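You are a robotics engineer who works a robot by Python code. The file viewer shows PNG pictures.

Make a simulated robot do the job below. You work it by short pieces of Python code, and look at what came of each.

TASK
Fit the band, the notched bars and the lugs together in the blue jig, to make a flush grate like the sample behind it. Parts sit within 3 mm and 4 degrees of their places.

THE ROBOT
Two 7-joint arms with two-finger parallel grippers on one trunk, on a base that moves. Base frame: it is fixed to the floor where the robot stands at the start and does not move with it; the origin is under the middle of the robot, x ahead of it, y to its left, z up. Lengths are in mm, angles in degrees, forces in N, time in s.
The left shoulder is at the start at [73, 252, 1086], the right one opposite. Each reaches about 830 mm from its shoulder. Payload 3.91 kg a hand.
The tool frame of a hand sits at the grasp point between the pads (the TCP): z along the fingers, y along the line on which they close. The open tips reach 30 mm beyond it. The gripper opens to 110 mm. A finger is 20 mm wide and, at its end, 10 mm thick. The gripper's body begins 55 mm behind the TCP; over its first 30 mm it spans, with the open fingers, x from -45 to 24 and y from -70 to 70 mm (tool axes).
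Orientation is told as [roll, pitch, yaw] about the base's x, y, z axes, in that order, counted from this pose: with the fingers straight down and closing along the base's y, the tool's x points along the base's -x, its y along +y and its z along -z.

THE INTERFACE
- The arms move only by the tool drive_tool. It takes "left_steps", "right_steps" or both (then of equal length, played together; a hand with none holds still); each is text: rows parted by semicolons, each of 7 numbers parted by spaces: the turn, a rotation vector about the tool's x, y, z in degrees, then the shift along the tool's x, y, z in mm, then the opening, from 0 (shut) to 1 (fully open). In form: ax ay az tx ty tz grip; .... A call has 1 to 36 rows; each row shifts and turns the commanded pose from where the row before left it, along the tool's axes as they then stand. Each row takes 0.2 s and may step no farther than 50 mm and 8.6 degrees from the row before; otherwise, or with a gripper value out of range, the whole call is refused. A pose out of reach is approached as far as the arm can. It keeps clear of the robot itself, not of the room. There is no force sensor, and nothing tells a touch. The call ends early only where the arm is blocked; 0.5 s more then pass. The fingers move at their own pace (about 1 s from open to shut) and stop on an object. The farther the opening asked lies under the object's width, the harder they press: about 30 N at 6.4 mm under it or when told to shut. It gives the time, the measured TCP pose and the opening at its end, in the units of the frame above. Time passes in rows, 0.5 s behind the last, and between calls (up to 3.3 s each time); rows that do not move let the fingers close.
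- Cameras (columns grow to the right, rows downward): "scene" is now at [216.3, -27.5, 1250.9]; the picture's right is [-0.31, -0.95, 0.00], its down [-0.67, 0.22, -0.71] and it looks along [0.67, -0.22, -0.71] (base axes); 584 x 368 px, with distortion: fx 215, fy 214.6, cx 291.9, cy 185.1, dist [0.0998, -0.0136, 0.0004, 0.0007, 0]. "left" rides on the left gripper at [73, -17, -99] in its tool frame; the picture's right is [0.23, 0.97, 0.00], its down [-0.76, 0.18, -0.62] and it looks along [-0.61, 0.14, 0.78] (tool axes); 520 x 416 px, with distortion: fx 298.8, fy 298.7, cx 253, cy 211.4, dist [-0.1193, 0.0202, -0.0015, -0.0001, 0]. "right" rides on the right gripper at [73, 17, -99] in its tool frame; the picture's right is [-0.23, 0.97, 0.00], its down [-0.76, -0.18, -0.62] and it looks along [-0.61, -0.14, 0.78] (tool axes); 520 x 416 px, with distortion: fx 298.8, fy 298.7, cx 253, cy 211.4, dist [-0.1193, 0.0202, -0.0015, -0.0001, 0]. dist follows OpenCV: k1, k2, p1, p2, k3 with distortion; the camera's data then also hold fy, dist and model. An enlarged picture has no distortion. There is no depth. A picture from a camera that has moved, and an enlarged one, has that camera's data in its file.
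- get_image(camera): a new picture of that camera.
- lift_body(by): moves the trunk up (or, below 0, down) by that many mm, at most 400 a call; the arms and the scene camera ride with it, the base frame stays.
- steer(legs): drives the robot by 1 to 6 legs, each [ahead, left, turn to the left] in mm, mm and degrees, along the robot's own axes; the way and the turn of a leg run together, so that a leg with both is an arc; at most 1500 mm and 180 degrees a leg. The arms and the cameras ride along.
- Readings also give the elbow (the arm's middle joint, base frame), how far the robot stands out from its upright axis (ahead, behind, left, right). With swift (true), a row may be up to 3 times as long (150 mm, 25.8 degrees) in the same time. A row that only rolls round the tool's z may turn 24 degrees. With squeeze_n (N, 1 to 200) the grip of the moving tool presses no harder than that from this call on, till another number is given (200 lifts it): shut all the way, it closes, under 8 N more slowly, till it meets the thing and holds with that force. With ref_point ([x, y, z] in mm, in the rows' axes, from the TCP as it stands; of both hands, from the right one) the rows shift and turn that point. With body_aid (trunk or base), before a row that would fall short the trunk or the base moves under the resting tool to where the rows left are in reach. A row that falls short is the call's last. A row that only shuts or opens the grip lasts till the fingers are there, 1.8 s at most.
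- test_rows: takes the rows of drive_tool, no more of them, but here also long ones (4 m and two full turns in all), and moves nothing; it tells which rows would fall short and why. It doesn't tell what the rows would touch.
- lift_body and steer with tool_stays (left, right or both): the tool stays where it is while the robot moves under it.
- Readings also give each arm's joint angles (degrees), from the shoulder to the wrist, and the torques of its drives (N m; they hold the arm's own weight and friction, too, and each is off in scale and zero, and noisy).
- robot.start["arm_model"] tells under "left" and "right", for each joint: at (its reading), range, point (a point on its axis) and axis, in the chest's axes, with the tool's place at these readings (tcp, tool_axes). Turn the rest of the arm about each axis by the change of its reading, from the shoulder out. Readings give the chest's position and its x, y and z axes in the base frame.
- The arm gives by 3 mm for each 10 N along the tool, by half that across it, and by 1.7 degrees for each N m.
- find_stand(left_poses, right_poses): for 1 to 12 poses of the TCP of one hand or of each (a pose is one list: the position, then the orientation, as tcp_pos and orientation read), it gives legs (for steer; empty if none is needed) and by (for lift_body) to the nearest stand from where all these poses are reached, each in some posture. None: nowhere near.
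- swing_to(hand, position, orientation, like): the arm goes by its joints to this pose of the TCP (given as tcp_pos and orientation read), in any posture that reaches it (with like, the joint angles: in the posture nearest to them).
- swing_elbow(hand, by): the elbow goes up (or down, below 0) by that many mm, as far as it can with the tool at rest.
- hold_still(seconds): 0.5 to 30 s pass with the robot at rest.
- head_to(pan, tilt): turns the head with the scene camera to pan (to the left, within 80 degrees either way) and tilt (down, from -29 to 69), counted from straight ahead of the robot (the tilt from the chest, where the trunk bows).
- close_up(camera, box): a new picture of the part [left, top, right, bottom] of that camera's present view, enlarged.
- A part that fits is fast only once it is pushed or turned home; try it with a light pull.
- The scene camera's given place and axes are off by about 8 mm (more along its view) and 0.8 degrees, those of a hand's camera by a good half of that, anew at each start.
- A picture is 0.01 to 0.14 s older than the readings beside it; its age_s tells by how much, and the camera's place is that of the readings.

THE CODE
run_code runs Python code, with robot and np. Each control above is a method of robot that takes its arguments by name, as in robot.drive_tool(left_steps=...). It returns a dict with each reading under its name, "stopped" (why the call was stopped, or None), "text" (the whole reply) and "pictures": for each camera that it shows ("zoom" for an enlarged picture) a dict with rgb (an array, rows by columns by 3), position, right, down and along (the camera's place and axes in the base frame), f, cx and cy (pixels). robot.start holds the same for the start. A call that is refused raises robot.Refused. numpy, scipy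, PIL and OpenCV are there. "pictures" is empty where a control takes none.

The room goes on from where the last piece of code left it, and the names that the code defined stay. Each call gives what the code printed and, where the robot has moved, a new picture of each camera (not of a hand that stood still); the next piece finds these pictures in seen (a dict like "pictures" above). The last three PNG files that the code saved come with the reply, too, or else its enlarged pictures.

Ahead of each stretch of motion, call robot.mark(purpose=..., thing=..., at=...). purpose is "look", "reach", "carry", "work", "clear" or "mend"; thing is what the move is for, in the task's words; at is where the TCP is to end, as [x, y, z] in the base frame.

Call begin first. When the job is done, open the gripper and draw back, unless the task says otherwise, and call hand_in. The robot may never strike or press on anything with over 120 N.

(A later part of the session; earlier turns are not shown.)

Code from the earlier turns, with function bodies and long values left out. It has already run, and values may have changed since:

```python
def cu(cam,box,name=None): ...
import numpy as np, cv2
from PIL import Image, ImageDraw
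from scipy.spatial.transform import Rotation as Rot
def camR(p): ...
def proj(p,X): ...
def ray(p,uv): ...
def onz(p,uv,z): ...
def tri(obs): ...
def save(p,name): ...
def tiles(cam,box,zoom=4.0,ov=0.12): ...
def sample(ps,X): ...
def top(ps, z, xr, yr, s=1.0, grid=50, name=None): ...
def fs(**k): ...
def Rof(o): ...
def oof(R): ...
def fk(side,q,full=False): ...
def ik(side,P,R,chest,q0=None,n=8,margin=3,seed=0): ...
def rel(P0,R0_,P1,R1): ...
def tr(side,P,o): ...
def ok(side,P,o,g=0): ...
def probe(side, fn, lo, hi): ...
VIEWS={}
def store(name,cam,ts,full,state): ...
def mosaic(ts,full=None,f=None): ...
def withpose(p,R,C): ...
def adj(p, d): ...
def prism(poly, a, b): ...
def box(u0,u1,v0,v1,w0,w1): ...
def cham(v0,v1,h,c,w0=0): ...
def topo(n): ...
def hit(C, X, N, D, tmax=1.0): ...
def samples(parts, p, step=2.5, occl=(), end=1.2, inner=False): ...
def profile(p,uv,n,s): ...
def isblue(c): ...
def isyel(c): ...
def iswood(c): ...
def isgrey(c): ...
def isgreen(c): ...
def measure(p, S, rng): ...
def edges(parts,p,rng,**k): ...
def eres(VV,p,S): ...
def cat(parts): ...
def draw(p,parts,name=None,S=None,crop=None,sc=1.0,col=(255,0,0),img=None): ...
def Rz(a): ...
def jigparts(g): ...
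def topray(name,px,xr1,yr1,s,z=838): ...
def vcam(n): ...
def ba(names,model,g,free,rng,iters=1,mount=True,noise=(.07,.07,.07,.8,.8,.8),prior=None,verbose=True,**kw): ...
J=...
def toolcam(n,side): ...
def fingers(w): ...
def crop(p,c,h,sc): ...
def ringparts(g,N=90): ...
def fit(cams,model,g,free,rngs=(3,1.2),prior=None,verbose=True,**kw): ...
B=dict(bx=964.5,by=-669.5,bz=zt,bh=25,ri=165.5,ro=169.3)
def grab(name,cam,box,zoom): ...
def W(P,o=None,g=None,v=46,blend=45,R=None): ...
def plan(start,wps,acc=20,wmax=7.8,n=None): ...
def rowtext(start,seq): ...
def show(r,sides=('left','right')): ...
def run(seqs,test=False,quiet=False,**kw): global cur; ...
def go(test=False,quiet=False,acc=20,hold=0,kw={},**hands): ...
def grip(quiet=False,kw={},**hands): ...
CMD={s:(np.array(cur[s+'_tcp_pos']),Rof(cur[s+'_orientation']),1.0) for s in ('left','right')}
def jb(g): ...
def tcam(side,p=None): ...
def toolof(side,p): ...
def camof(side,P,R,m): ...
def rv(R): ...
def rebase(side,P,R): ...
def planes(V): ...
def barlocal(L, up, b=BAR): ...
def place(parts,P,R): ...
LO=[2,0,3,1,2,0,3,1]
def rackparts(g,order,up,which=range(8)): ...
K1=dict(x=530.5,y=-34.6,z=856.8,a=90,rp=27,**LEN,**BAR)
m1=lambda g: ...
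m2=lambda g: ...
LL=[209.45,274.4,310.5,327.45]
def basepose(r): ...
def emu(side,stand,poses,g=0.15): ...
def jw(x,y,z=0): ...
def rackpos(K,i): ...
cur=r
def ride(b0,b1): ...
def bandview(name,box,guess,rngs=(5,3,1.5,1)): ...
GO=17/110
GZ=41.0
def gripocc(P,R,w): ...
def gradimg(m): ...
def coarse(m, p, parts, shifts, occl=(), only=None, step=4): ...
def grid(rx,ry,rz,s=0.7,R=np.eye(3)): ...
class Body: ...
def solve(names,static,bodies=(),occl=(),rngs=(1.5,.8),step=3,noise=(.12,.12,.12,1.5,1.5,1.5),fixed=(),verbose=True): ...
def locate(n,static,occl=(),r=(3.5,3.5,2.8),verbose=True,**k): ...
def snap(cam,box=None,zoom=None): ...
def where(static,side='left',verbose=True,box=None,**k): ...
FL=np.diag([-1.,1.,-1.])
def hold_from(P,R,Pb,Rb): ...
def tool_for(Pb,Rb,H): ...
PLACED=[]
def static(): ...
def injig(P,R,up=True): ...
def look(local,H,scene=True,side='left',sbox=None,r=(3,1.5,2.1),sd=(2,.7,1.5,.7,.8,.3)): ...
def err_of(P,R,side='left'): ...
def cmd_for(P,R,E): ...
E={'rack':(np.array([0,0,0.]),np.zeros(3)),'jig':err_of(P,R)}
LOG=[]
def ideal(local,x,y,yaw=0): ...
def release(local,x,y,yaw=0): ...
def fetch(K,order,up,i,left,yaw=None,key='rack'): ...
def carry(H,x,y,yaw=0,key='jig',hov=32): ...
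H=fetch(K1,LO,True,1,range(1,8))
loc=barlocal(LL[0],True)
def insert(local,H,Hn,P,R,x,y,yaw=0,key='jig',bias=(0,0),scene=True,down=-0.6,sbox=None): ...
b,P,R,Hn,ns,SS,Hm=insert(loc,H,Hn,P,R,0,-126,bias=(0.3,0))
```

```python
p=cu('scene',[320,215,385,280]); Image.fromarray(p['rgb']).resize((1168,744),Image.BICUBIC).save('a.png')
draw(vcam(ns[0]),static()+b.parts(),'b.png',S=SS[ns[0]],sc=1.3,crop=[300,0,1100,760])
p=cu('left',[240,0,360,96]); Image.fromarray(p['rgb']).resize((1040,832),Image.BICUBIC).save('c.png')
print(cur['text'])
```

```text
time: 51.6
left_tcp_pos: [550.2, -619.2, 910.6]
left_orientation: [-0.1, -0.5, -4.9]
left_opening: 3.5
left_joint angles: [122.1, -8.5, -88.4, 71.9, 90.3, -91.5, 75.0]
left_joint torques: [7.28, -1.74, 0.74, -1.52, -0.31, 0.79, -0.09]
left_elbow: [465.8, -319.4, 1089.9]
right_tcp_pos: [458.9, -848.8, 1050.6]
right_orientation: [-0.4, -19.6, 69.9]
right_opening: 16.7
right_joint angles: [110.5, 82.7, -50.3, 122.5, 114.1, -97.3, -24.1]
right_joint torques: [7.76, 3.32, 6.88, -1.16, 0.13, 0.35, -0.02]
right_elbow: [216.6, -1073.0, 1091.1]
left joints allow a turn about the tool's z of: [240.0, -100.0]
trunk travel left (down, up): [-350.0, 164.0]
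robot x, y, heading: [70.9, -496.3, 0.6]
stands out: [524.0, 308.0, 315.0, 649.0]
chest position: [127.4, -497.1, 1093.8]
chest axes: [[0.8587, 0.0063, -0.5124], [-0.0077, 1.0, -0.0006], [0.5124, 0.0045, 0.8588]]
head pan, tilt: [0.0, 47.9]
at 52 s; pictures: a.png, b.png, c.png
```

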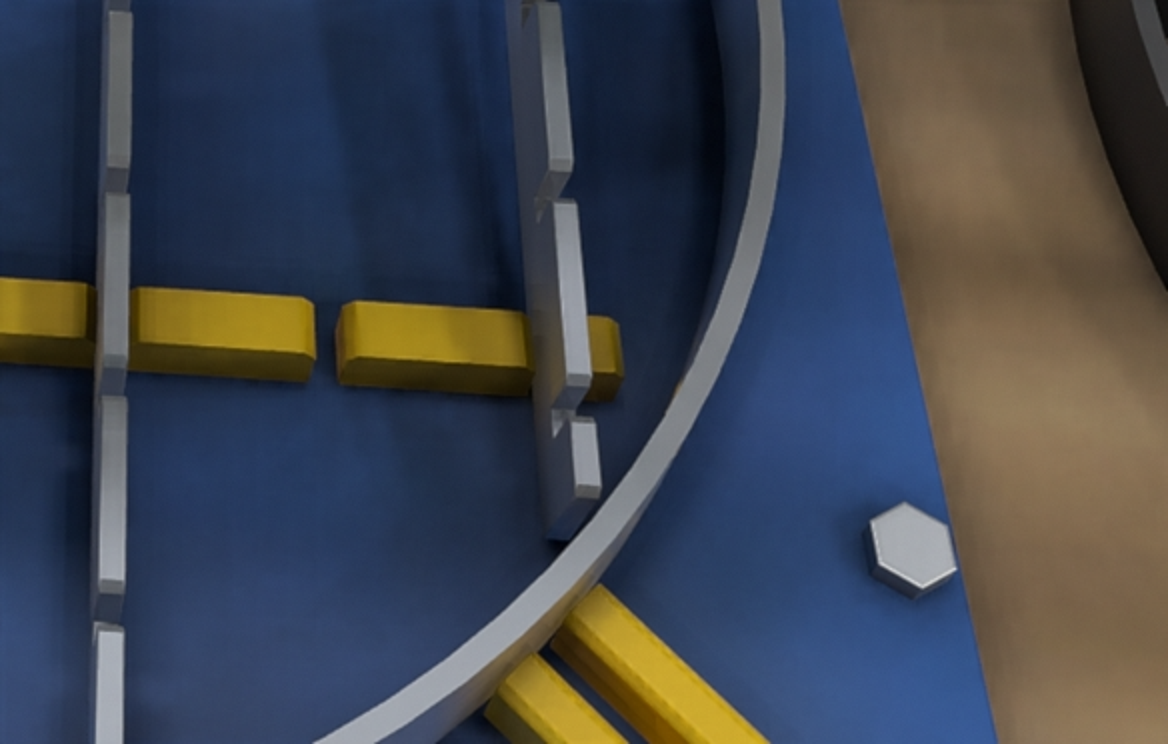

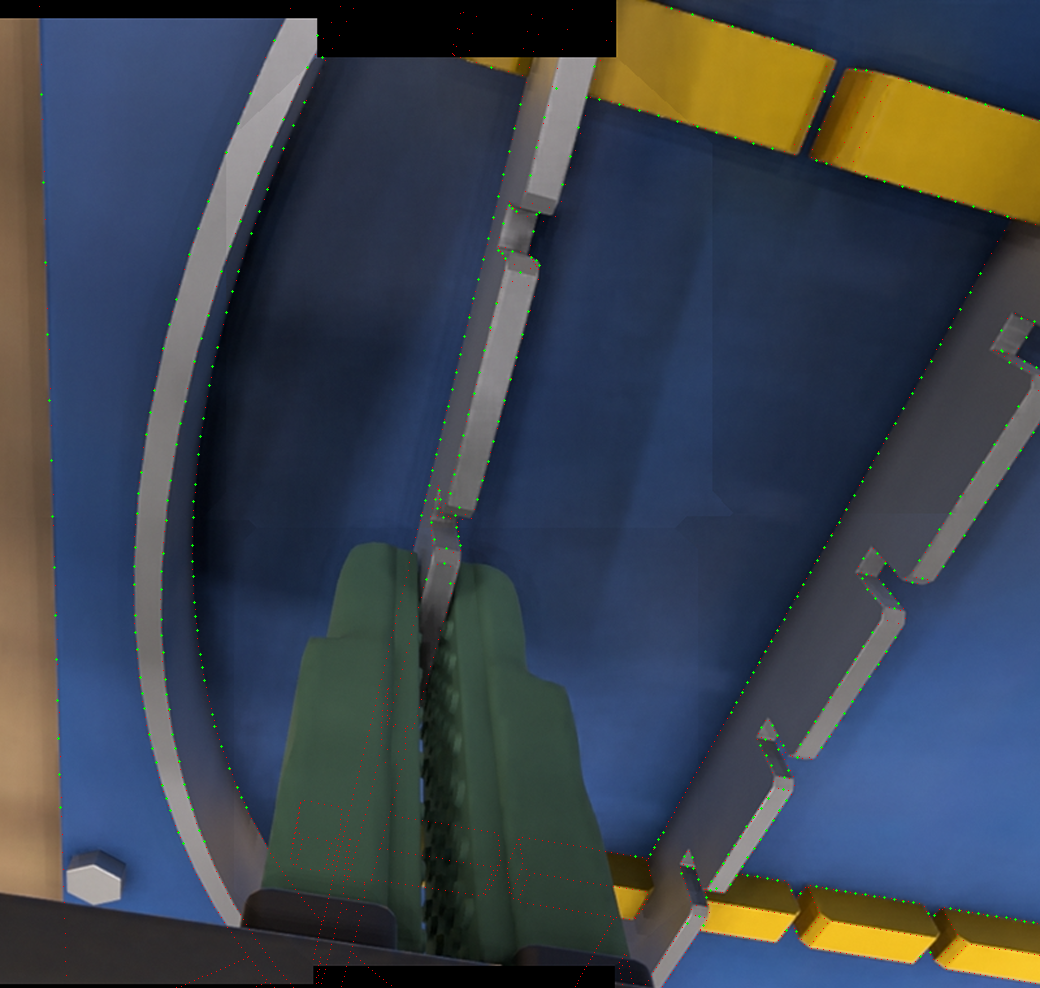

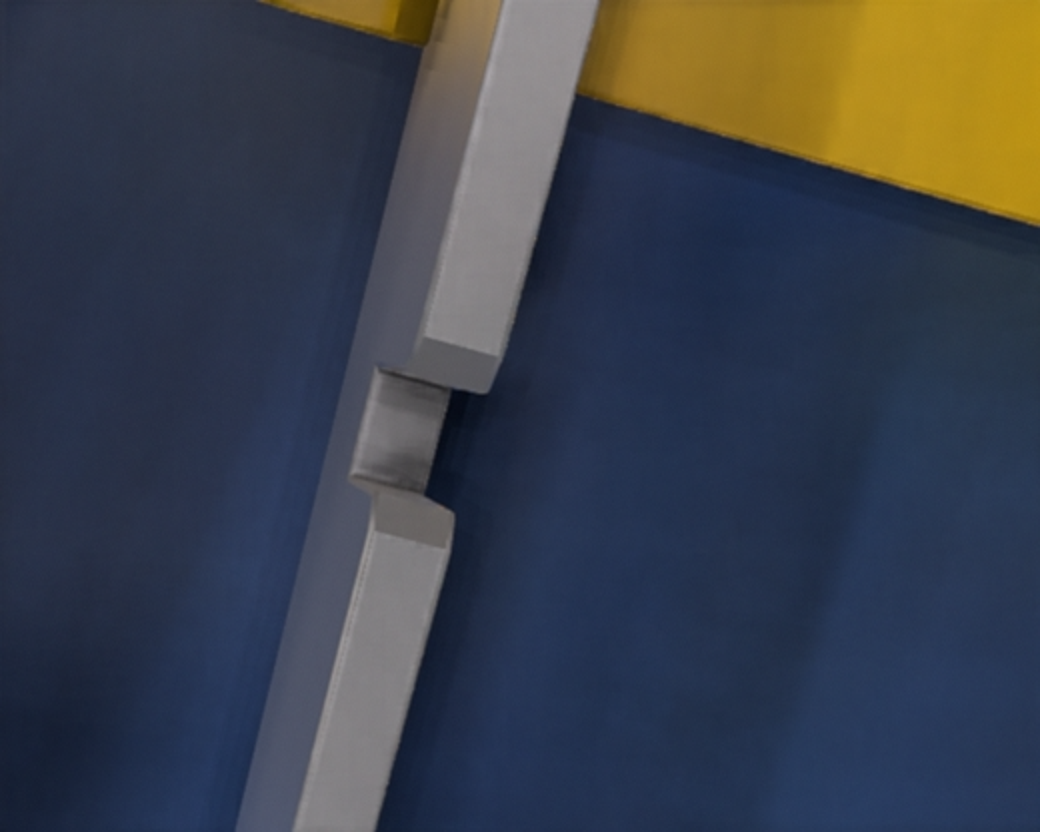

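```python
def refit(ns,local,P,R,H,pitches=np.arange(-9,9.1,1),st_=None):
    occ=gripocc(P,R,cur['left_opening']); best=None
    for pt in pitches:
        bb=Body(local,P+R@H[0],R@H[1]@Rot.from_euler('y',pt,degrees=True).as_matrix(),(3,1,3,1,2,.5))
        sh,sc=coarse(VIEWS[ns[0]]['m'],vcam(ns[0]),bb.parts(),grid(4,.5,4,s=.5,R=bb.R),occ,step=2)
        bb.set(np.r_[bb.R.T@sh,0,0,0])
        sc+=sum(coarse(VIEWS[n]['m'],vcam(n),bb.parts(),grid(.5,.5,.5,s=.5,R=bb.R),occ,step=2)[1] for n in ns[1:])
        if best is None or sc>best[0]: best=(sc,pt,bb)
    bb=best[2]; SS,info=solve(ns,st_ or static(),[bb],occ,rngs=(1.5,1,.8),step=2.5)
    p,a,k=injig(bb.P,bb.R); Hn=(R.T@(bb.P-P),R.T@bb.R)
    print('  part in jig',p.round(2),'tilt',a.round(2),'| in hand',Hn[0].round(2),rv(FL.T@Hn[1]).round(2))
    return bb,Hn,SS
b,Hn,SS=refit(ns,loc,P,R,Hm)
for u in (-LL[0]/2,LL[0]/2): print(injig(b.P+b.R@[u,0,0],b.R)[0].round(1),injig(b.P+b.R@[u,0,25],b.R)[0].round(1))
draw(vcam(ns[1]),static()+b.parts(),'a.png',S=SS[ns[1]],sc=3,crop=[550,150,815,520]);
```

```text
l22 static n,med / body n,med (418, 0.08, 88, 0.05) d [-0.12  0.01 -0.   -0.23  0.46 -0.48]
   s23 static n,med / body n,med (1147, 0.07, 71, 0.04) d [-0.02 -0.07  0.01  0.68 -0.3   0.38]
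  part in jig [   2.85 -126.18   12.25] tilt [-0.17 -6.74 -0.22] | in hand [-1.94  0.13 40.95] [ 0.06 -6.1   0.09]
[-101.2 -125.8   -0. ] [-104.1 -125.7   24.8]
[ 106.8 -126.6   24.5] [ 103.9 -126.5   49.4]
at 52 s; pictures: a.png
```

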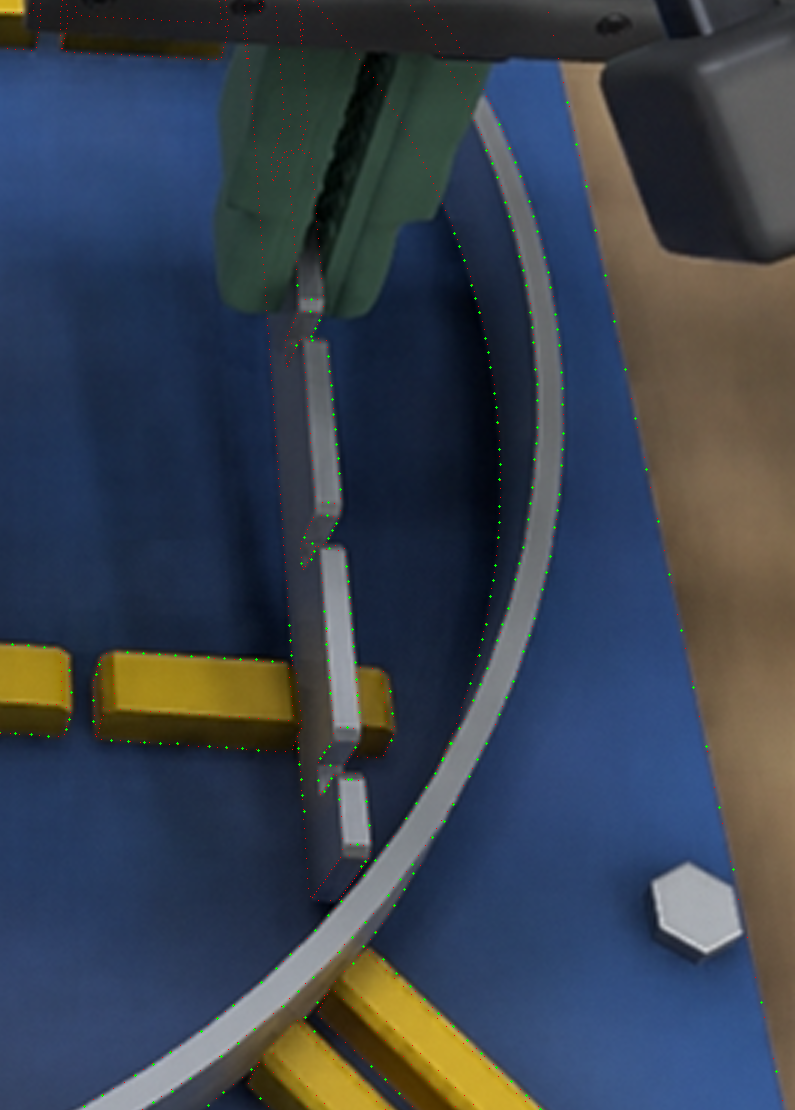

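```python
def barpose(x,y,z,yaw=0,pitch=0): return jw(x,y,z),Rz(J['yaw']+yaw)@Rot.from_euler('y',pitch,degrees=True).as_matrix()
def WB(H,x,y,z,yaw=0,pitch=0,key='jig',**k):
    P,R=cmd_for(*tool_for(*barpose(x,y,z,yaw,pitch),H),E[key]); return W(P,R=R,**k)
Hm=(Hn[0]*[1,0,1],FL@Rot.from_euler('y',-6.1,degrees=True).as_matrix())
robot.mark(purpose='mend',thing='notched bar',at=[float(v) for v in tool_for(*barpose(0,-121,22),Hm)[0]])
r=go(left=[WB(Hm,2.6,-126,14.5,pitch=-6.5,v=7,blend=1),WB(Hm,0.6,-126,28.5,v=7,blend=2),WB(Hm,0,-121,28,v=6,blend=2),WB(Hm,0,-121,22,v=5)],acc=8)
b,P,R,Hn,ns,SS=look(loc,Hm)
```

```text
left [554.9, -612.7, 919.2] [0.0, 6.1, -5.0] open 3.5 | vs cmd [1.3 1.4 1.9] [-0.31 -0.04 -0.02] q [121.5, -9.3, -85.9, 66.4, 94.7, -95.9, 70.7] tq [19.53, -1.07, 8.27, -0.34, 0.11, 0.29, 0.03]
  tool [ 554.54 -612.15  919.16] [-0.1   6.03 -4.95] vs cmd [0.96 1.93 1.82] [-0.41 -0.1   0.04]
   l24 static n,med / body n,med (409, 0.06, 87, 0.08) d [-0.08 -0.09 -0.05  0.36  1.29 -0.64]
   s25 static n,med / body n,med (1299, 0.07, 85, 0.05) d [-0.01 -0.05  0.01  0.44 -0.26  0.25]
  part in jig [   1.51 -120.2    21.51] tilt [-0.11 -0.34 -0.17] -0.0 err [0.14 0.09 0.31 0.15 0.26 0.07] | in hand [-1.99  0.12 40.85] [-0.02 -6.38  0.08]
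at 54 s; pictures: scene, left, 600_zoom.png, 601_zoom.png, 602_zoom.png
```

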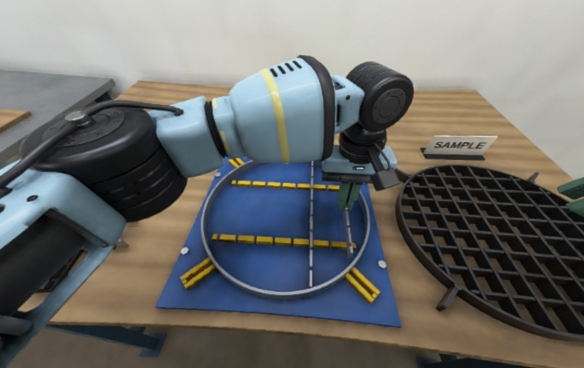

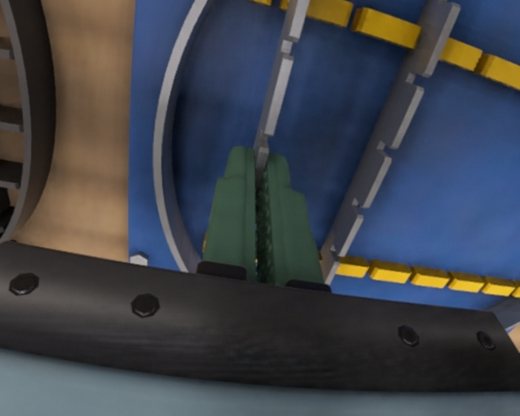

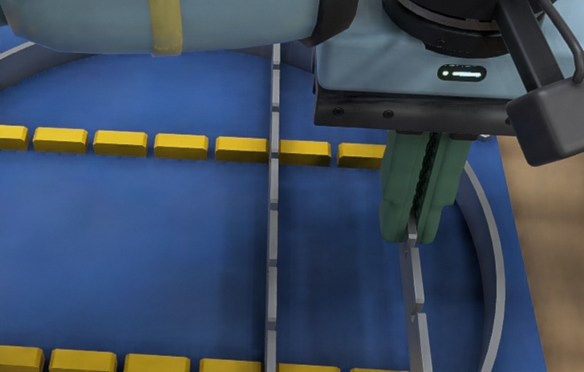

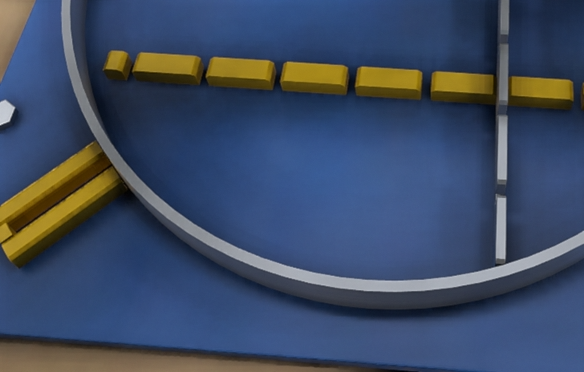

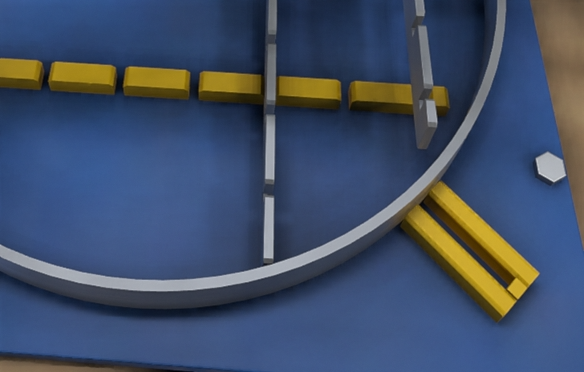

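```python
E2=err_of(P,R); E['jig']=(np.array([0.7,1.7,2.0]),np.array([-.4,-.1,.05]))
Hm=(Hn[0]*[1,0.5,1],FL@Rot.from_euler('y',-6.3,degrees=True).as_matrix())
robot.mark(purpose='carry',thing='notched bar',at=[float(v) for v in tool_for(*barpose(0,-126,0),Hm)[0]])
r=go(left=[WB(Hm,0,-126,16,v=6,blend=2),WB(Hm,0,-126,-0.4,v=6)],acc=8)
b,P,R,Hn,ns,SS=look(loc,Hm)
```

```text
left [554.1, -617.9, 898.8] [0.0, 6.2, -5.0] open 3.5 | vs cmd [2.  1.6 3.5] [-0.41 -0.2  -0.27] q [119.9, -10.1, -88.1, 65.5, 94.3, -93.5, 70.5] tq [19.43, -1.46, 8.32, -0.11, 0.01, 0.32, -0.02]
  tool [ 552.74 -617.54  898.1 ] [-0.12  6.12 -4.92] vs cmd [0.67 1.99 2.84] [-0.54 -0.27 -0.17]
   l26 static n,med / body n,med (319, 0.07, 69, 0.07) d [-0.15 -0.01 -0.11 -1.31  0.27  0.18]
   s27 static n,med / body n,med (1136, 0.07, 58, 0.05) d [-0.02 -0.05  0.01  0.54 -0.23  0.33]
  part in jig [   0.12 -125.64    0.62] tilt [ 0.16 -0.49 -0.11] -0.0 err [0.14 0.13 0.31 0.26 0.28 0.1 ] | in hand [-2.01  0.21 40.67] [ 0.28 -6.6   0.12]
at 56 s; pictures: scene, left, 613_zoom.png, 614_zoom.png, 615_zoom.png
```

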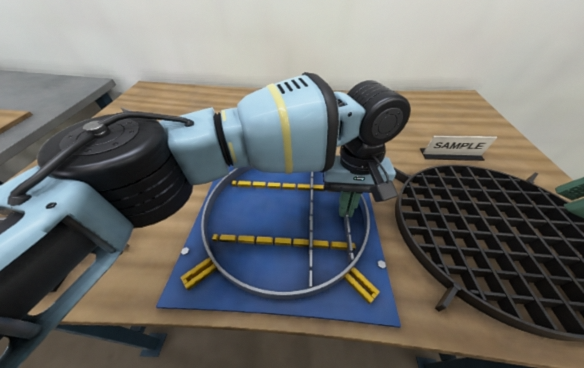

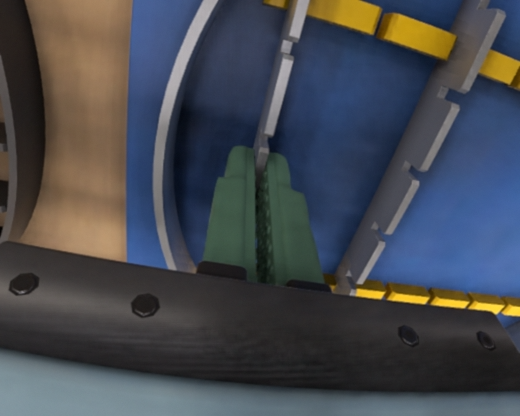

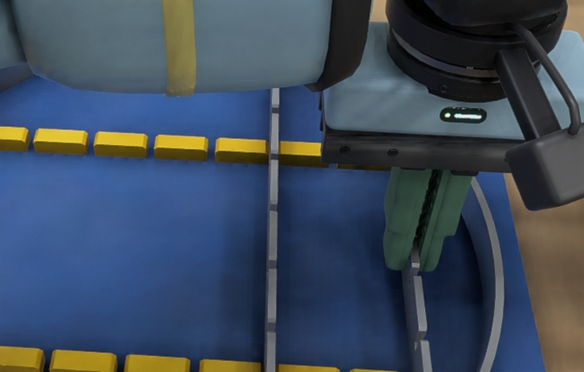

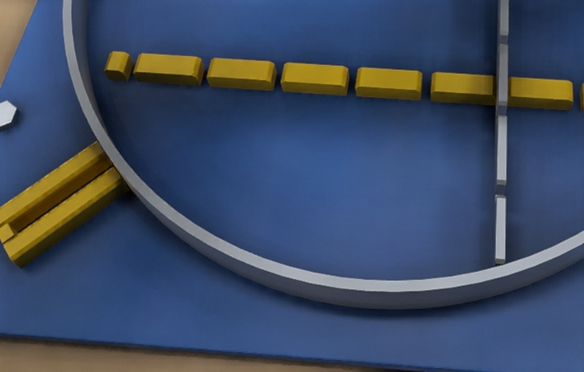

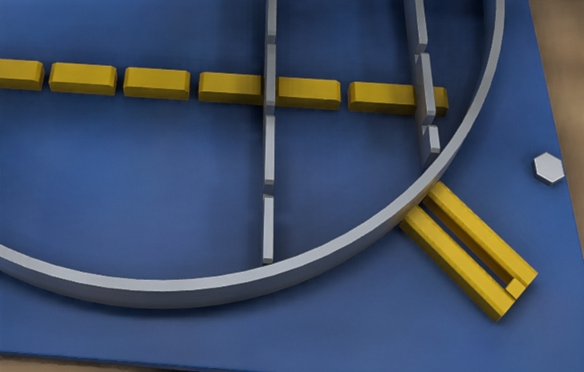

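```python
def survey(box=[185,140,390,315],verbose=True,rngs=(1.5,.8),extra=()):
    s=snap('scene',box,4.5); jp=jigparts(J)
    locate(s,static(),verbose=False)
    bb=Body(ringparts(dict(B,bx=0,by=0,bz=0)),[B['bx'],B['by'],B['bz']],np.eye(3),(1,1,.3,.1,.1,.001))
    bs=[Body(q.local,q.P,q.R,(1,.7,1,2,.3,.4)) for q in PLACED]
    out=[]
    for k,q in enumerate([bb]+bs):
        rest=jp+[z for j,w in enumerate([bb]+bs) if j!=k for z in w.parts()]
        SS,info=solve([s]+list(extra),[(V,'_'+t) for V,t in rest if t!='steel'],[q],rngs=rngs,fixed=[s]+list(extra),verbose=False)
        p,a,kk=injig(q.P,q.R)
        if verbose: print('  ','band' if k==0 else 'part %d'%k,p.round(2),a.round(2),kk,'err',q.err[:3].round(2),[v[2:] for v in info.values()])
    B.update(bx=bb.P[0],by=bb.P[1])
    for q,w in zip(PLACED,bs):
        p,a,kk=injig(w.P,w.R); q.P0=jw(p[0],p[1],0); q.R0=Rz(J['yaw']+kk+a[2]); q.set(np.zeros(6))
    return s,bb,bs
INW={18:13,54:9,90:7,126:5}
def yin(y): return y-np.sign(y)*INW[abs(y)]
release(loc,0.1,-125.7)
E['jig']=(np.array([1.3,1.6,2.4]),np.array([-.3,.1,.15]))
H=fetch(K1,LO,True,2,range(2,8))
survey()
loc=barlocal(LL[3],True)
carry(H,0,yin(-18),hov=31)
b,P,R,Hn,ns,SS=look(loc,H)
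```

```text
left [491.0, -33.2, 898.5] [-0.3, 0.1, 90.3] open 16.4 | vs cmd [1.4 1.1 1.7] [-0.27 -0.06  0.11] q [116.1, 84.2, -84.7, 112.2, 89.9, -90.5, 117.8] tq [9.71, 0.25, 8.91, -0.34, -0.04, 0.39, -0.08]
   l28 static n,med / body n,med (389, 0.05, 0, None) d [ 0.02  0.05  0.03  1.14 -1.05 -0.65]
  tool [490.35 -32.19 897.16] [-0.3   0.25 90.36] vs cmd [0.76 2.14 0.34] [-0.41 -0.06  0.17]
  grasp error along, across, up [ 2.24 -0.51 -0.24]
   band [-0.05  0.1  -0.13] [ 0.02 -0.04  4.68] 0.0 err [0.03 0.02 0.05] [(786, 0.04)]
   part 1 [ -0.41 -55.18  -0.05] [-2.83 -0.01 -0.15] -0.0 err [0.41 0.04 0.57] [(239, 0.06)]
   part 2 [   0.14 -125.78   -0.05] [-0.2  -0.01 -0.18] -0.0 err [0.5  0.19 0.66] [(95, 0.03)]
left [562.8, -497.0, 930.2] [-0.1, 0.3, -5.0] open 3.8 | vs cmd [1.7 1.8 4. ] [-0.39  0.16 -0.17] q [121.5, 12.0, -85.5, 91.1, 91.2, -94.6, 73.7] tq [20.07, -1.13, 9.85, -0.83, 0.0, 0.27, -0.01]
  tool [ 562.28 -497.52  930.01] [-0.01  0.37 -4.95] vs cmd [1.19 1.23 3.82] [-0.3   0.22 -0.12]
   l30 static n,med / body n,med (438, 0.07, 82, 0.07) d [-0.01  0.15 -0.02 -0.5   1.05  0.35]
   s31 static n,med / body n,med (1234, 0.07, 150, 0.07) d [-0.06 -0.01 -0.01  0.07 -0.67  0.36]
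  part in jig [-0.39 -4.12 32.21] tilt [-0.05  0.07 -0.18] -0.0 err [0.16 0.07 0.31 0.13 0.19 0.04] | in hand [ 2.25  0.18 40.73] [ 0.13 -0.21  0.11]
at 65 s; pictures: scene, left, 644_zoom.png, 645_zoom.png, 646_zoom.png
```

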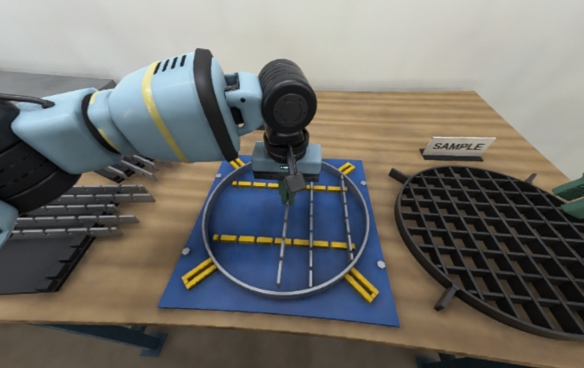

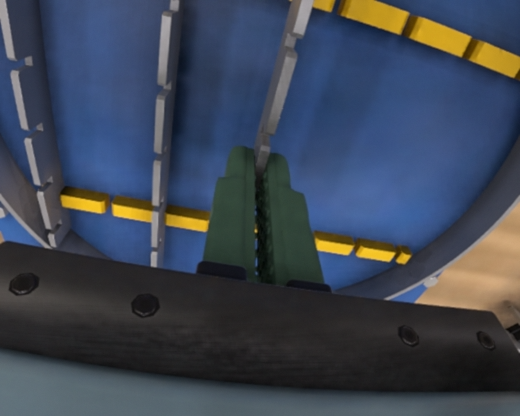

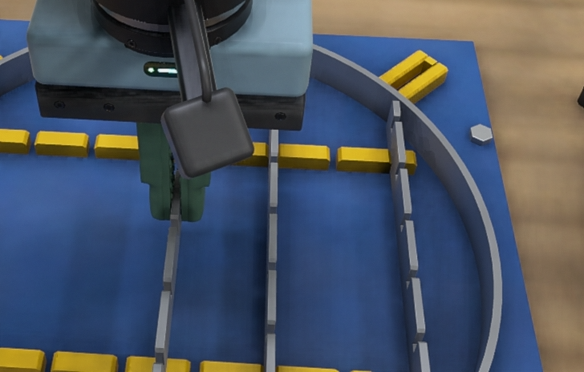

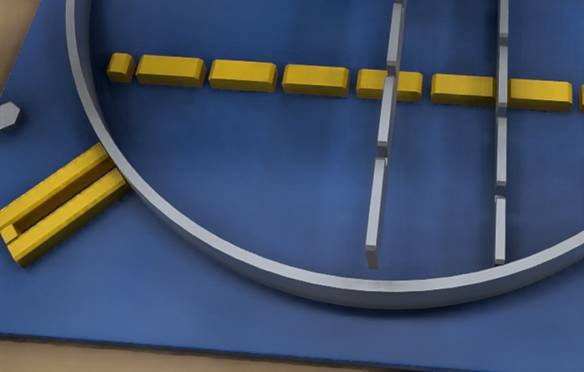

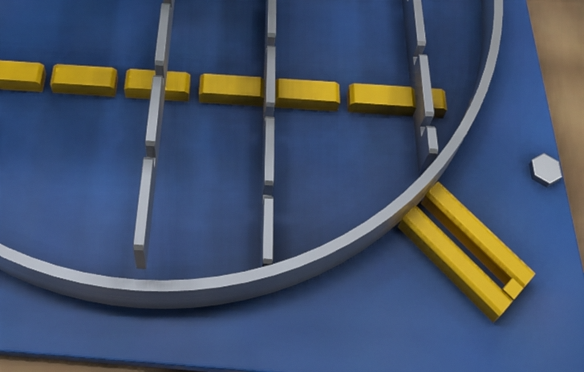

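```python
PLACED[0]=ideal(PLACED[0].local,-0.41,-54.0,-0.15)
def survey(box=[185,140,390,315],verbose=True,rngs=(1.5,.8),extra=(),only=None):
    s=snap('scene',box,4.5); jp=jigparts(J)
    locate(s,static(),verbose=False)
    bb=Body(ringparts(dict(B,bx=0,by=0,bz=0)),[B['bx'],B['by'],B['bz']],np.eye(3),(1,1,.3,.1,.1,.001))
    bs=[Body(q.local,q.P,q.R,(1,.5,.3,.2,.3,.4)) for q in PLACED]
    for k,q in enumerate([bb]+bs):
        if only is not None and k not in only: continue
        rest=jp+[z for j,w in enumerate([bb]+bs) if j!=k for z in w.parts()]
        SS,info=solve([s]+list(extra),[(V,'_'+t) for V,t in rest if t!='steel'],[q],rngs=rngs,fixed=[s]+list(extra),verbose=False)
        p,a,kk=injig(q.P,q.R)
        if verbose: print('  ','band' if k==0 else 'part %d'%k,p.round(2),a.round(2),kk,'err',q.err[:3].round(2),[v[2:] for v in info.values()])
    B.update(bx=bb.P[0],by=bb.P[1])
    for q,w in zip(PLACED,bs):
        p,a,kk=injig(w.P,w.R); q.P0=jw(p[0],p[1],0); q.R0=Rz(J['yaw']+kk+a[2]); q.set(np.zeros(6))
    return s,bb,bs
def insert_low(local,H,Hn,P,R,y):
    E2=err_of(P,R); LOG.append(('jig',y,E2)); E0=E['jig']
    E['jig']=(E2[0]*[.7,.7,.6]+E0[0]*[.3,.3,.4],(E2[1]+E0[1])/2)
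    Hm=((H[0]+Hn[0])/2,H[1]); Hm[0][1]=Hn[0][1]/2
    robot.mark(purpose='carry',thing='notched bar',at=[float(v) for v in tool_for(*barpose(0,y,0),Hm)[0]])
    go(left=[WB(Hm,0,yin(y),28,v=5,blend=1),WB(Hm,0,yin(y),21,v=6,blend=2),WB(Hm,0,y,16.5,v=6,blend=2),WB(Hm,0,y,-0.5,v=5.5)],acc=8)
    return look(local,Hm)+(Hm,)
b,P,R,Hn,ns,SS,Hm=insert_low(loc,H,Hn,P,R,-18)
```

```text
left [562.7, -511.3, 898.6] [-0.1, 0.2, -5.0] open 3.8 | vs cmd [2.5 1.1 4.6] [-0.49  0.09 -0.31] q [118.5, 9.9, -87.2, 89.5, 88.1, -92.3, 74.2] tq [20.23, -1.32, 9.3, 0.27, 0.03, 0.31, 0.03]
  tool [ 561.71 -510.39  897.69] [-0.13  0.31 -4.9 ] vs cmd [1.53 2.   3.72] [-0.52  0.2  -0.21]
   l32 static n,med / body n,med (265, 0.07, 71, 0.1) d [ 0.12 -0.05 -0.01 -0.66 -0.07 -0.83]
   s33 static n,med / body n,med (1032, 0.07, 135, 0.2) d [ 0.   -0.02 -0.01  0.22 -0.24  0.3 ]
  part in jig [  0.32 -17.87   0.27] tilt [ 0.85 -0.04 -0.25] -0.0 err [0.18 0.08 0.36 0.18 0.24 0.05] | in hand [ 2.1   0.42 40.65] [ 1.   -0.37 -0.02]
at 67 s; pictures: scene, left, 657_zoom.png, 658_zoom.png, 659_zoom.png
```

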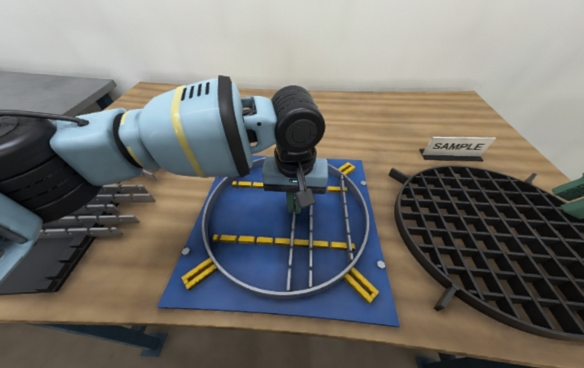

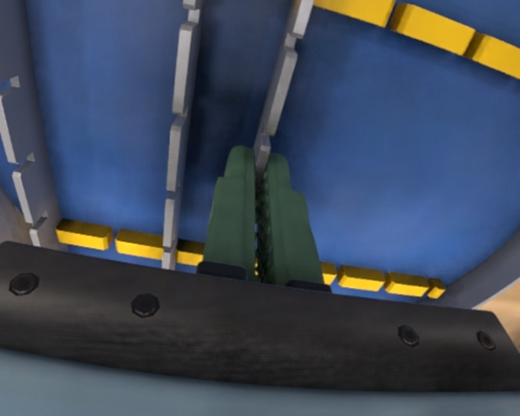

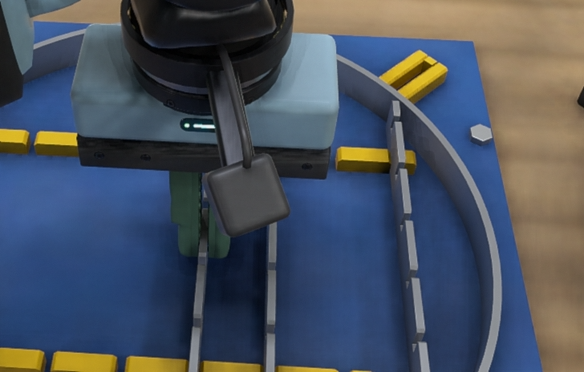

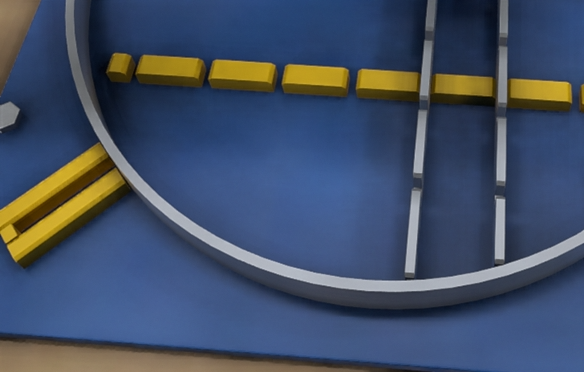

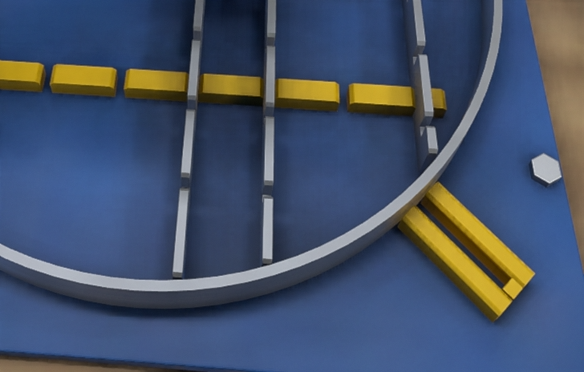

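```python
def cycle_low(i,y):
    global loc,H,b,P,R,Hn,ns,SS,Hm
    H=fetch(K1,LO,True,i,range(i,8))
    loc=barlocal(LL[LO[i]],True)
    assert {126:0,90:1,54:2,18:3}[abs(y)]==LO[i]
    carry(H,0,yin(y),hov=31)
    b,P,R,Hn,ns,SS=look(loc,H)
    p,a,k=injig(b.P,b.R)
    assert abs(p[0])<3 and abs(p[1]-yin(y))<3 and abs(p[2]-31)<3 and np.abs(a).max()<1.2 and np.abs(Hn[0]-H[0]).max()<1.2
    b,P,R,Hn,ns,SS,Hm=insert_low(loc,H,Hn,P,R,y)
def rel_b(kind=0):
    p,a,k=injig(b.P,b.R); assert abs(p[2])<1.5 and abs(a[1])<1, (p,a)
    release(loc,p[0],p[1],k+a[2])
rel_b()
E['rack']=(np.array([.7,1.5,.6]),np.array([-.3,.1,.05]))
cycle_low(3,-90)
```

```text
left [516.6, -33.6, 897.9] [0.0, 0.2, 90.0] open 16.9 | vs cmd [0.5 2.3 1.1] [-0.5   0.1  -0.03] q [116.0, 80.0, -84.3, 107.2, 89.6, -91.0, 116.7] tq [10.69, -0.17, 8.88, -0.58, 0.01, 0.36, 0.04]
   l34 static n,med / body n,med (356, 0.05, 0, None) d [-0.02  0.03 -0.03  0.58 -0.19 -0.45]
  tool [515.44 -33.34 896.59] [-0.14  0.16 90.03] vs cmd [-0.67  2.56 -0.21] [-0.46 -0.04  0.01]
  grasp error along, across, up [ 1.06  1.37 -0.81]
   l35 static n,med / body n,med (384, 0.05, 0, None) d [ 0.03  0.08 -0.01  0.12 -0.18 -1.14]
  tool [517.04 -35.07 897.03] [-0.14  0.17 90.07] vs cmd [-0.45  1.88 -0.58] [-0.47 -0.04  0.04]
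  grasp error along, across, up [-0.67 -0.22 -0.37]
left [553.4, -575.2, 929.3] [0.1, 0.2, -4.5] open 3.6 | vs cmd [1.5 1.6 3.9] [-0.29  0.15  0.19] q [121.5, -1.0, -85.6, 80.3, 90.1, -94.6, 76.4] tq [19.5, -0.58, 9.46, -0.42, 0.08, 0.28, -0.03]
  tool [ 552.51 -575.25  928.95] [ 0.06  0.17 -4.59] vs cmd [0.61 1.58 3.58] [-0.33  0.12  0.1 ]
   l36 static n,med / body n,med (638, 0.09, 82, 0.07) d [ 0.13  0.07  0.06 -0.66  2.25 -0.38]
   s37 static n,med / body n,med (1435, 0.08, 103, 0.07) d [-0.02 -0.02 -0.01  0.33 -0.37  0.31]
  part in jig [ -1.   -83.48  31.55] tilt [ 0.22 -0.06  0.21] 0.0 err [0.17 0.09 0.34 0.18 0.23 0.07] | in hand [-0.36  0.14 40.54] [ 0.14 -0.22  0.11]
left [552.9, -582.1, 897.5] [0.1, 0.2, -4.4] open 3.6 | vs cmd [0.9 1.4 4. ] [-0.25  0.13  0.34] q [119.4, -2.0, -88.4, 79.3, 88.5, -91.5, 76.3] tq [18.88, -1.73, 9.0, -0.66, 0.03, 0.24, -0.06]
  tool [ 552.45 -581.63  897.64] [ 0.06  0.17 -4.5 ] vs cmd [0.48 1.82 4.1 ] [-0.3   0.11  0.24]
   l38 static n,med / body n,med (511, 0.12, 76, 0.06) d [ 0.14  0.13  0.07 -1.57  0.65  0.7 ]
   s39 static n,med / body n,med (1229, 0.08, 73, 0.06) d [-0.04 -0.03 -0.    0.31 -0.49  0.39]
  part in jig [ -0.34 -89.81   0.18] tilt [ 0.22 -0.03  0.2 ] 0.0 err [0.17 0.11 0.35 0.22 0.26 0.09] | in hand [-0.56  0.17 40.62] [ 0.16 -0.23  0.02]
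at 79 s; pictures: scene, left, 702_zoom.png, 703_zoom.png, 704_zoom.png
```

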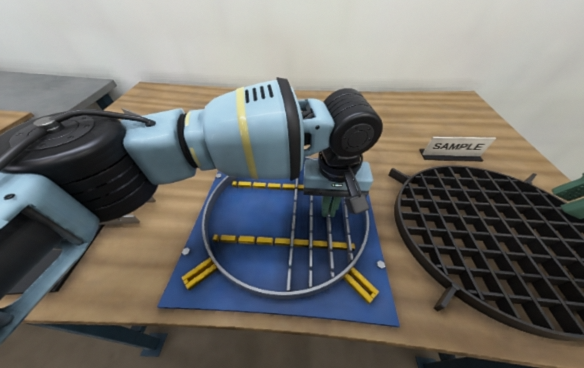

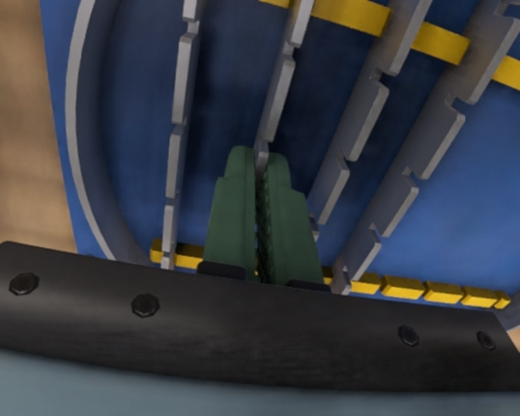

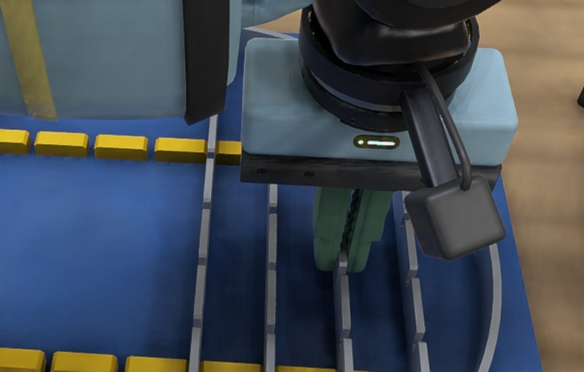

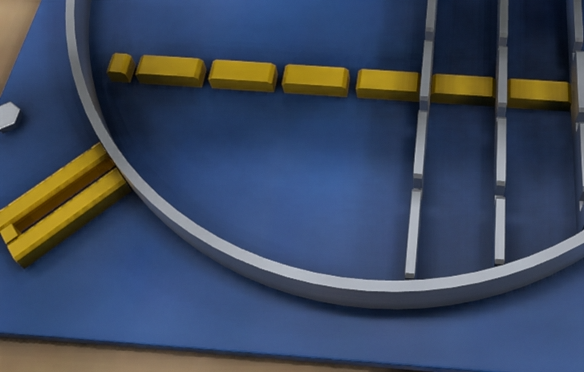

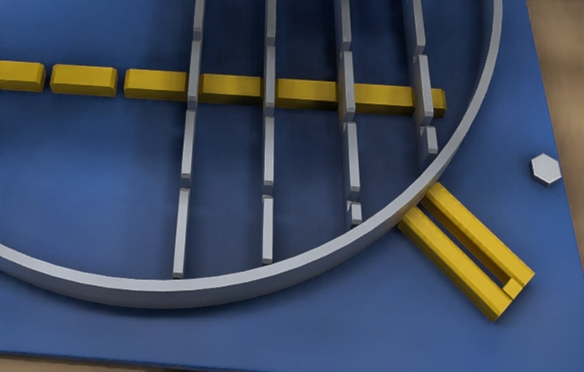

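```python
rel_b()
E['rack']=(np.array([-.1,2.1,-.3]),np.array([-.4,0,.05]))
cycle_low(4,54)
```

```text
left [545.7, -35.0, 898.8] [0.1, -0.2, 90.0] open 16.9 | vs cmd [1.8 1.5 1.1] [-0.2   0.1  -0.03] q [116.1, 75.1, -84.3, 101.1, 89.0, -91.8, 115.5] tq [12.44, -0.08, 8.88, -0.26, -0.03, 0.34, 0.01]
   l40 static n,med / body n,med (373, 0.05, 0, None) d [ 0.01  0.12  0.05  1.91 -0.48 -2.05]
  tool [543.63 -34.27 898.81] [ 0.06 -0.23 90.07] vs cmd [-0.25  2.19  1.11] [-0.17  0.06  0.04]
  grasp error along, across, up [0.09 0.15 1.41]
left [564.8, -446.2, 928.6] [-0.1, -0.3, -4.7] open 3.5 | vs cmd [1.3 2.7 1.7] [-0.46  0.05  0.04] q [121.9, 20.2, -85.2, 97.3, 91.3, -94.9, 72.1] tq [19.7, -0.6, 9.57, -0.43, -0.04, 0.35, 0.01]
  tool [ 565.23 -446.22  928.23] [-0.05 -0.41 -4.62] vs cmd [1.69 2.67 1.36] [-0.42 -0.06  0.12]
   l41 static n,med / body n,med (506, 0.08, 53, 0.06) d [-0.01 -0.01 -0.07 -0.92 -0.19  0.07]
   s42 static n,med / body n,med (1656, 0.09, 111, 0.07) d [-0.03  0.02 -0.03 -0.3  -0.41  0.13]
  part in jig [ 1.06 46.08 29.3 ] tilt [ 0.   -0.09  0.21] 0.0 err [0.22 0.13 0.44 0.22 0.24 0.07] | in hand [ 0.17  0.15 42.09] [0.03 0.31 0.14]
left [565.0, -438.5, 899.7] [0.0, -0.3, -4.6] open 3.6 | vs cmd [1.4 2.1 3.3] [-0.38 -0.04  0.17] q [119.1, 21.6, -86.6, 98.7, 88.4, -92.9, 71.9] tq [19.65, -1.57, 9.48, 0.02, -0.01, 0.32, 0.04]
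  tool [ 563.92 -438.24  899.43] [-0.03 -0.4  -4.57] vs cmd [0.33 2.36 3.  ] [-0.42 -0.13  0.2 ]
   l43 static n,med / body n,med (313, 0.08, 48, 0.05) d [-0.09  0.03  0.    0.07  0.75 -1.22]
   s44 static n,med / body n,med (1556, 0.09, 68, 0.06) d [-0.01  0.02 -0.02 -0.15 -0.31  0.28]
  part in jig [-0.84 53.98  0.36] tilt [ 0.12 -0.27  0.18] 0.0 err [0.23 0.17 0.51 0.32 0.33 0.1 ] | in hand [ 0.09  0.21 42.23] [0.13 0.13 0.07]
at 90 s; pictures: scene, left, 739_zoom.png, 740_zoom.png, 741_zoom.png
```

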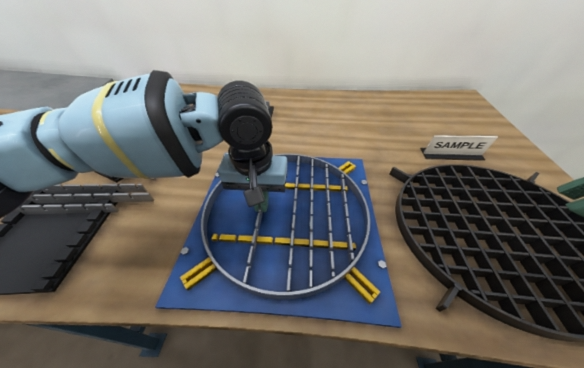

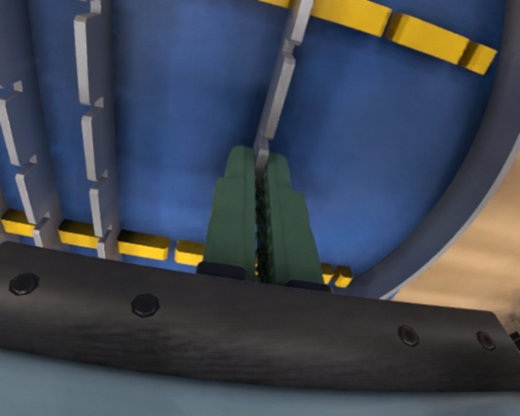

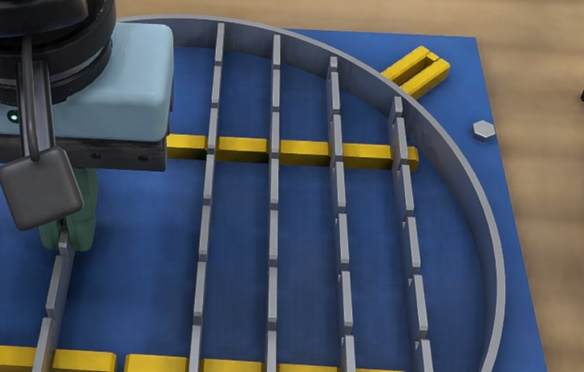

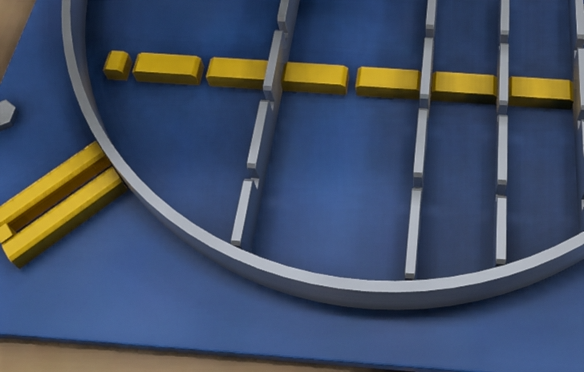

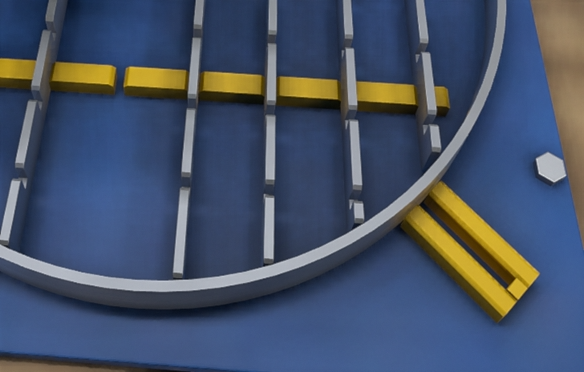

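```python
rel_b()
E['jig']=(np.array([0.4,2.3,2.6]),np.array([-.4,0,.15]))
E['rack']=(np.array([-.2,2.1,.5]),np.array([-.3,0,.05]))
cycle_low(5,126)
```

```text
left [573.5, -34.1, 898.0] [0.0, 0.0, 89.7] open 17.0 | vs cmd [2.5 2.3 1.1] [-0.3   0.   -0.33] q [117.5, 70.7, -85.2, 94.6, 89.1, -91.6, 113.2] tq [13.83, 0.21, 9.04, -0.46, 0.0, 0.38, -0.03]
   l45 static n,med / body n,med (305, 0.06, 0, None) d [-0.01  0.07 -0.05 -0.84 -2.09 -0.48]
  tool [572.45 -34.41 897.23] [-0.13  0.16 89.79] vs cmd [1.49 2.01 0.33] [-0.46 -0.13 -0.24]
  grasp error along, across, up [-0.09 -1.69 -0.17]
   l46 static n,med / body n,med (301, 0.05, 0, None) d [-0.03  0.04 -0.01 -0.22  0.04 -0.34]
  tool [571.2  -34.4  897.29] [-0.1   0.13 89.78] vs cmd [1.93 1.93 0.22] [-0.43 -0.09 -0.25]
  grasp error along, across, up [-0.08 -0.44 -0.11]
left [569.7, -372.9, 930.4] [0.1, -0.1, -4.9] open 3.6 | vs cmd [-0.3  0.8  4.3] [-0.32 -0.24 -0.07] q [121.6, 31.7, -84.7, 102.8, 91.7, -95.5, 65.9] tq [18.63, -0.69, 9.12, -1.24, -0.05, 0.34, -0.08]
  tool [ 569.67 -371.18  929.41] [ 0.03 -0.12 -4.8 ] vs cmd [-0.3   2.5   3.28] [-0.39 -0.26  0.03]
   l47 static n,med / body n,med (307, 0.07, 52, 0.05) d [ 0.06  0.07 -0.03 -1.06 -0.2  -0.72]
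   s48 static n,med / body n,med (2048, 0.11, 100, 0.05) d [-0.02  0.05 -0.03 -0.41 -0.34  0.21]
  part in jig [ -0.42 121.28  31.51] tilt [ 0.14 -0.06 -0.06] -0.0 err [0.25 0.18 0.42 0.28 0.3  0.13] | in hand [-0.23  0.1  41.04] [0.11 0.05 0.06]
left [573.5, -367.8, 897.7] [0.1, 0.0, -4.9] open 3.6 | vs cmd [2.7 1.1 3.4] [-0.31 -0.26 -0.13] q [118.3, 32.5, -86.1, 103.1, 88.4, -93.0, 65.2] tq [17.02, -1.32, 8.38, -0.9, 0.05, 0.31, -0.14]
  tool [ 571.48 -366.63  897.8 ] [ 0.02 -0.08 -4.77] vs cmd [0.69 2.26 3.5 ] [-0.39 -0.34  0.  ]
   l49 static n,med / body n,med (210, 0.06, 42, 0.06) d [-0.    0.11 -0.07 -0.18  1.08  0.18]
   s50 static n,med / body n,med (1961, 0.1, 38, 0.03) d [-0.01  0.05 -0.02 -0.35 -0.28  0.33]
  part in jig [  1.09 125.97  -0.26] tilt [-0.02 -0.22 -0.07] -0.0 err [0.28 0.3  0.5  0.58 0.37 0.18] | in hand [-0.34  0.11 41.19] [-0.04 -0.12  0.04]
at 102 s; pictures: scene, left, 784_zoom.png, 785_zoom.png, 786_zoom.png
```

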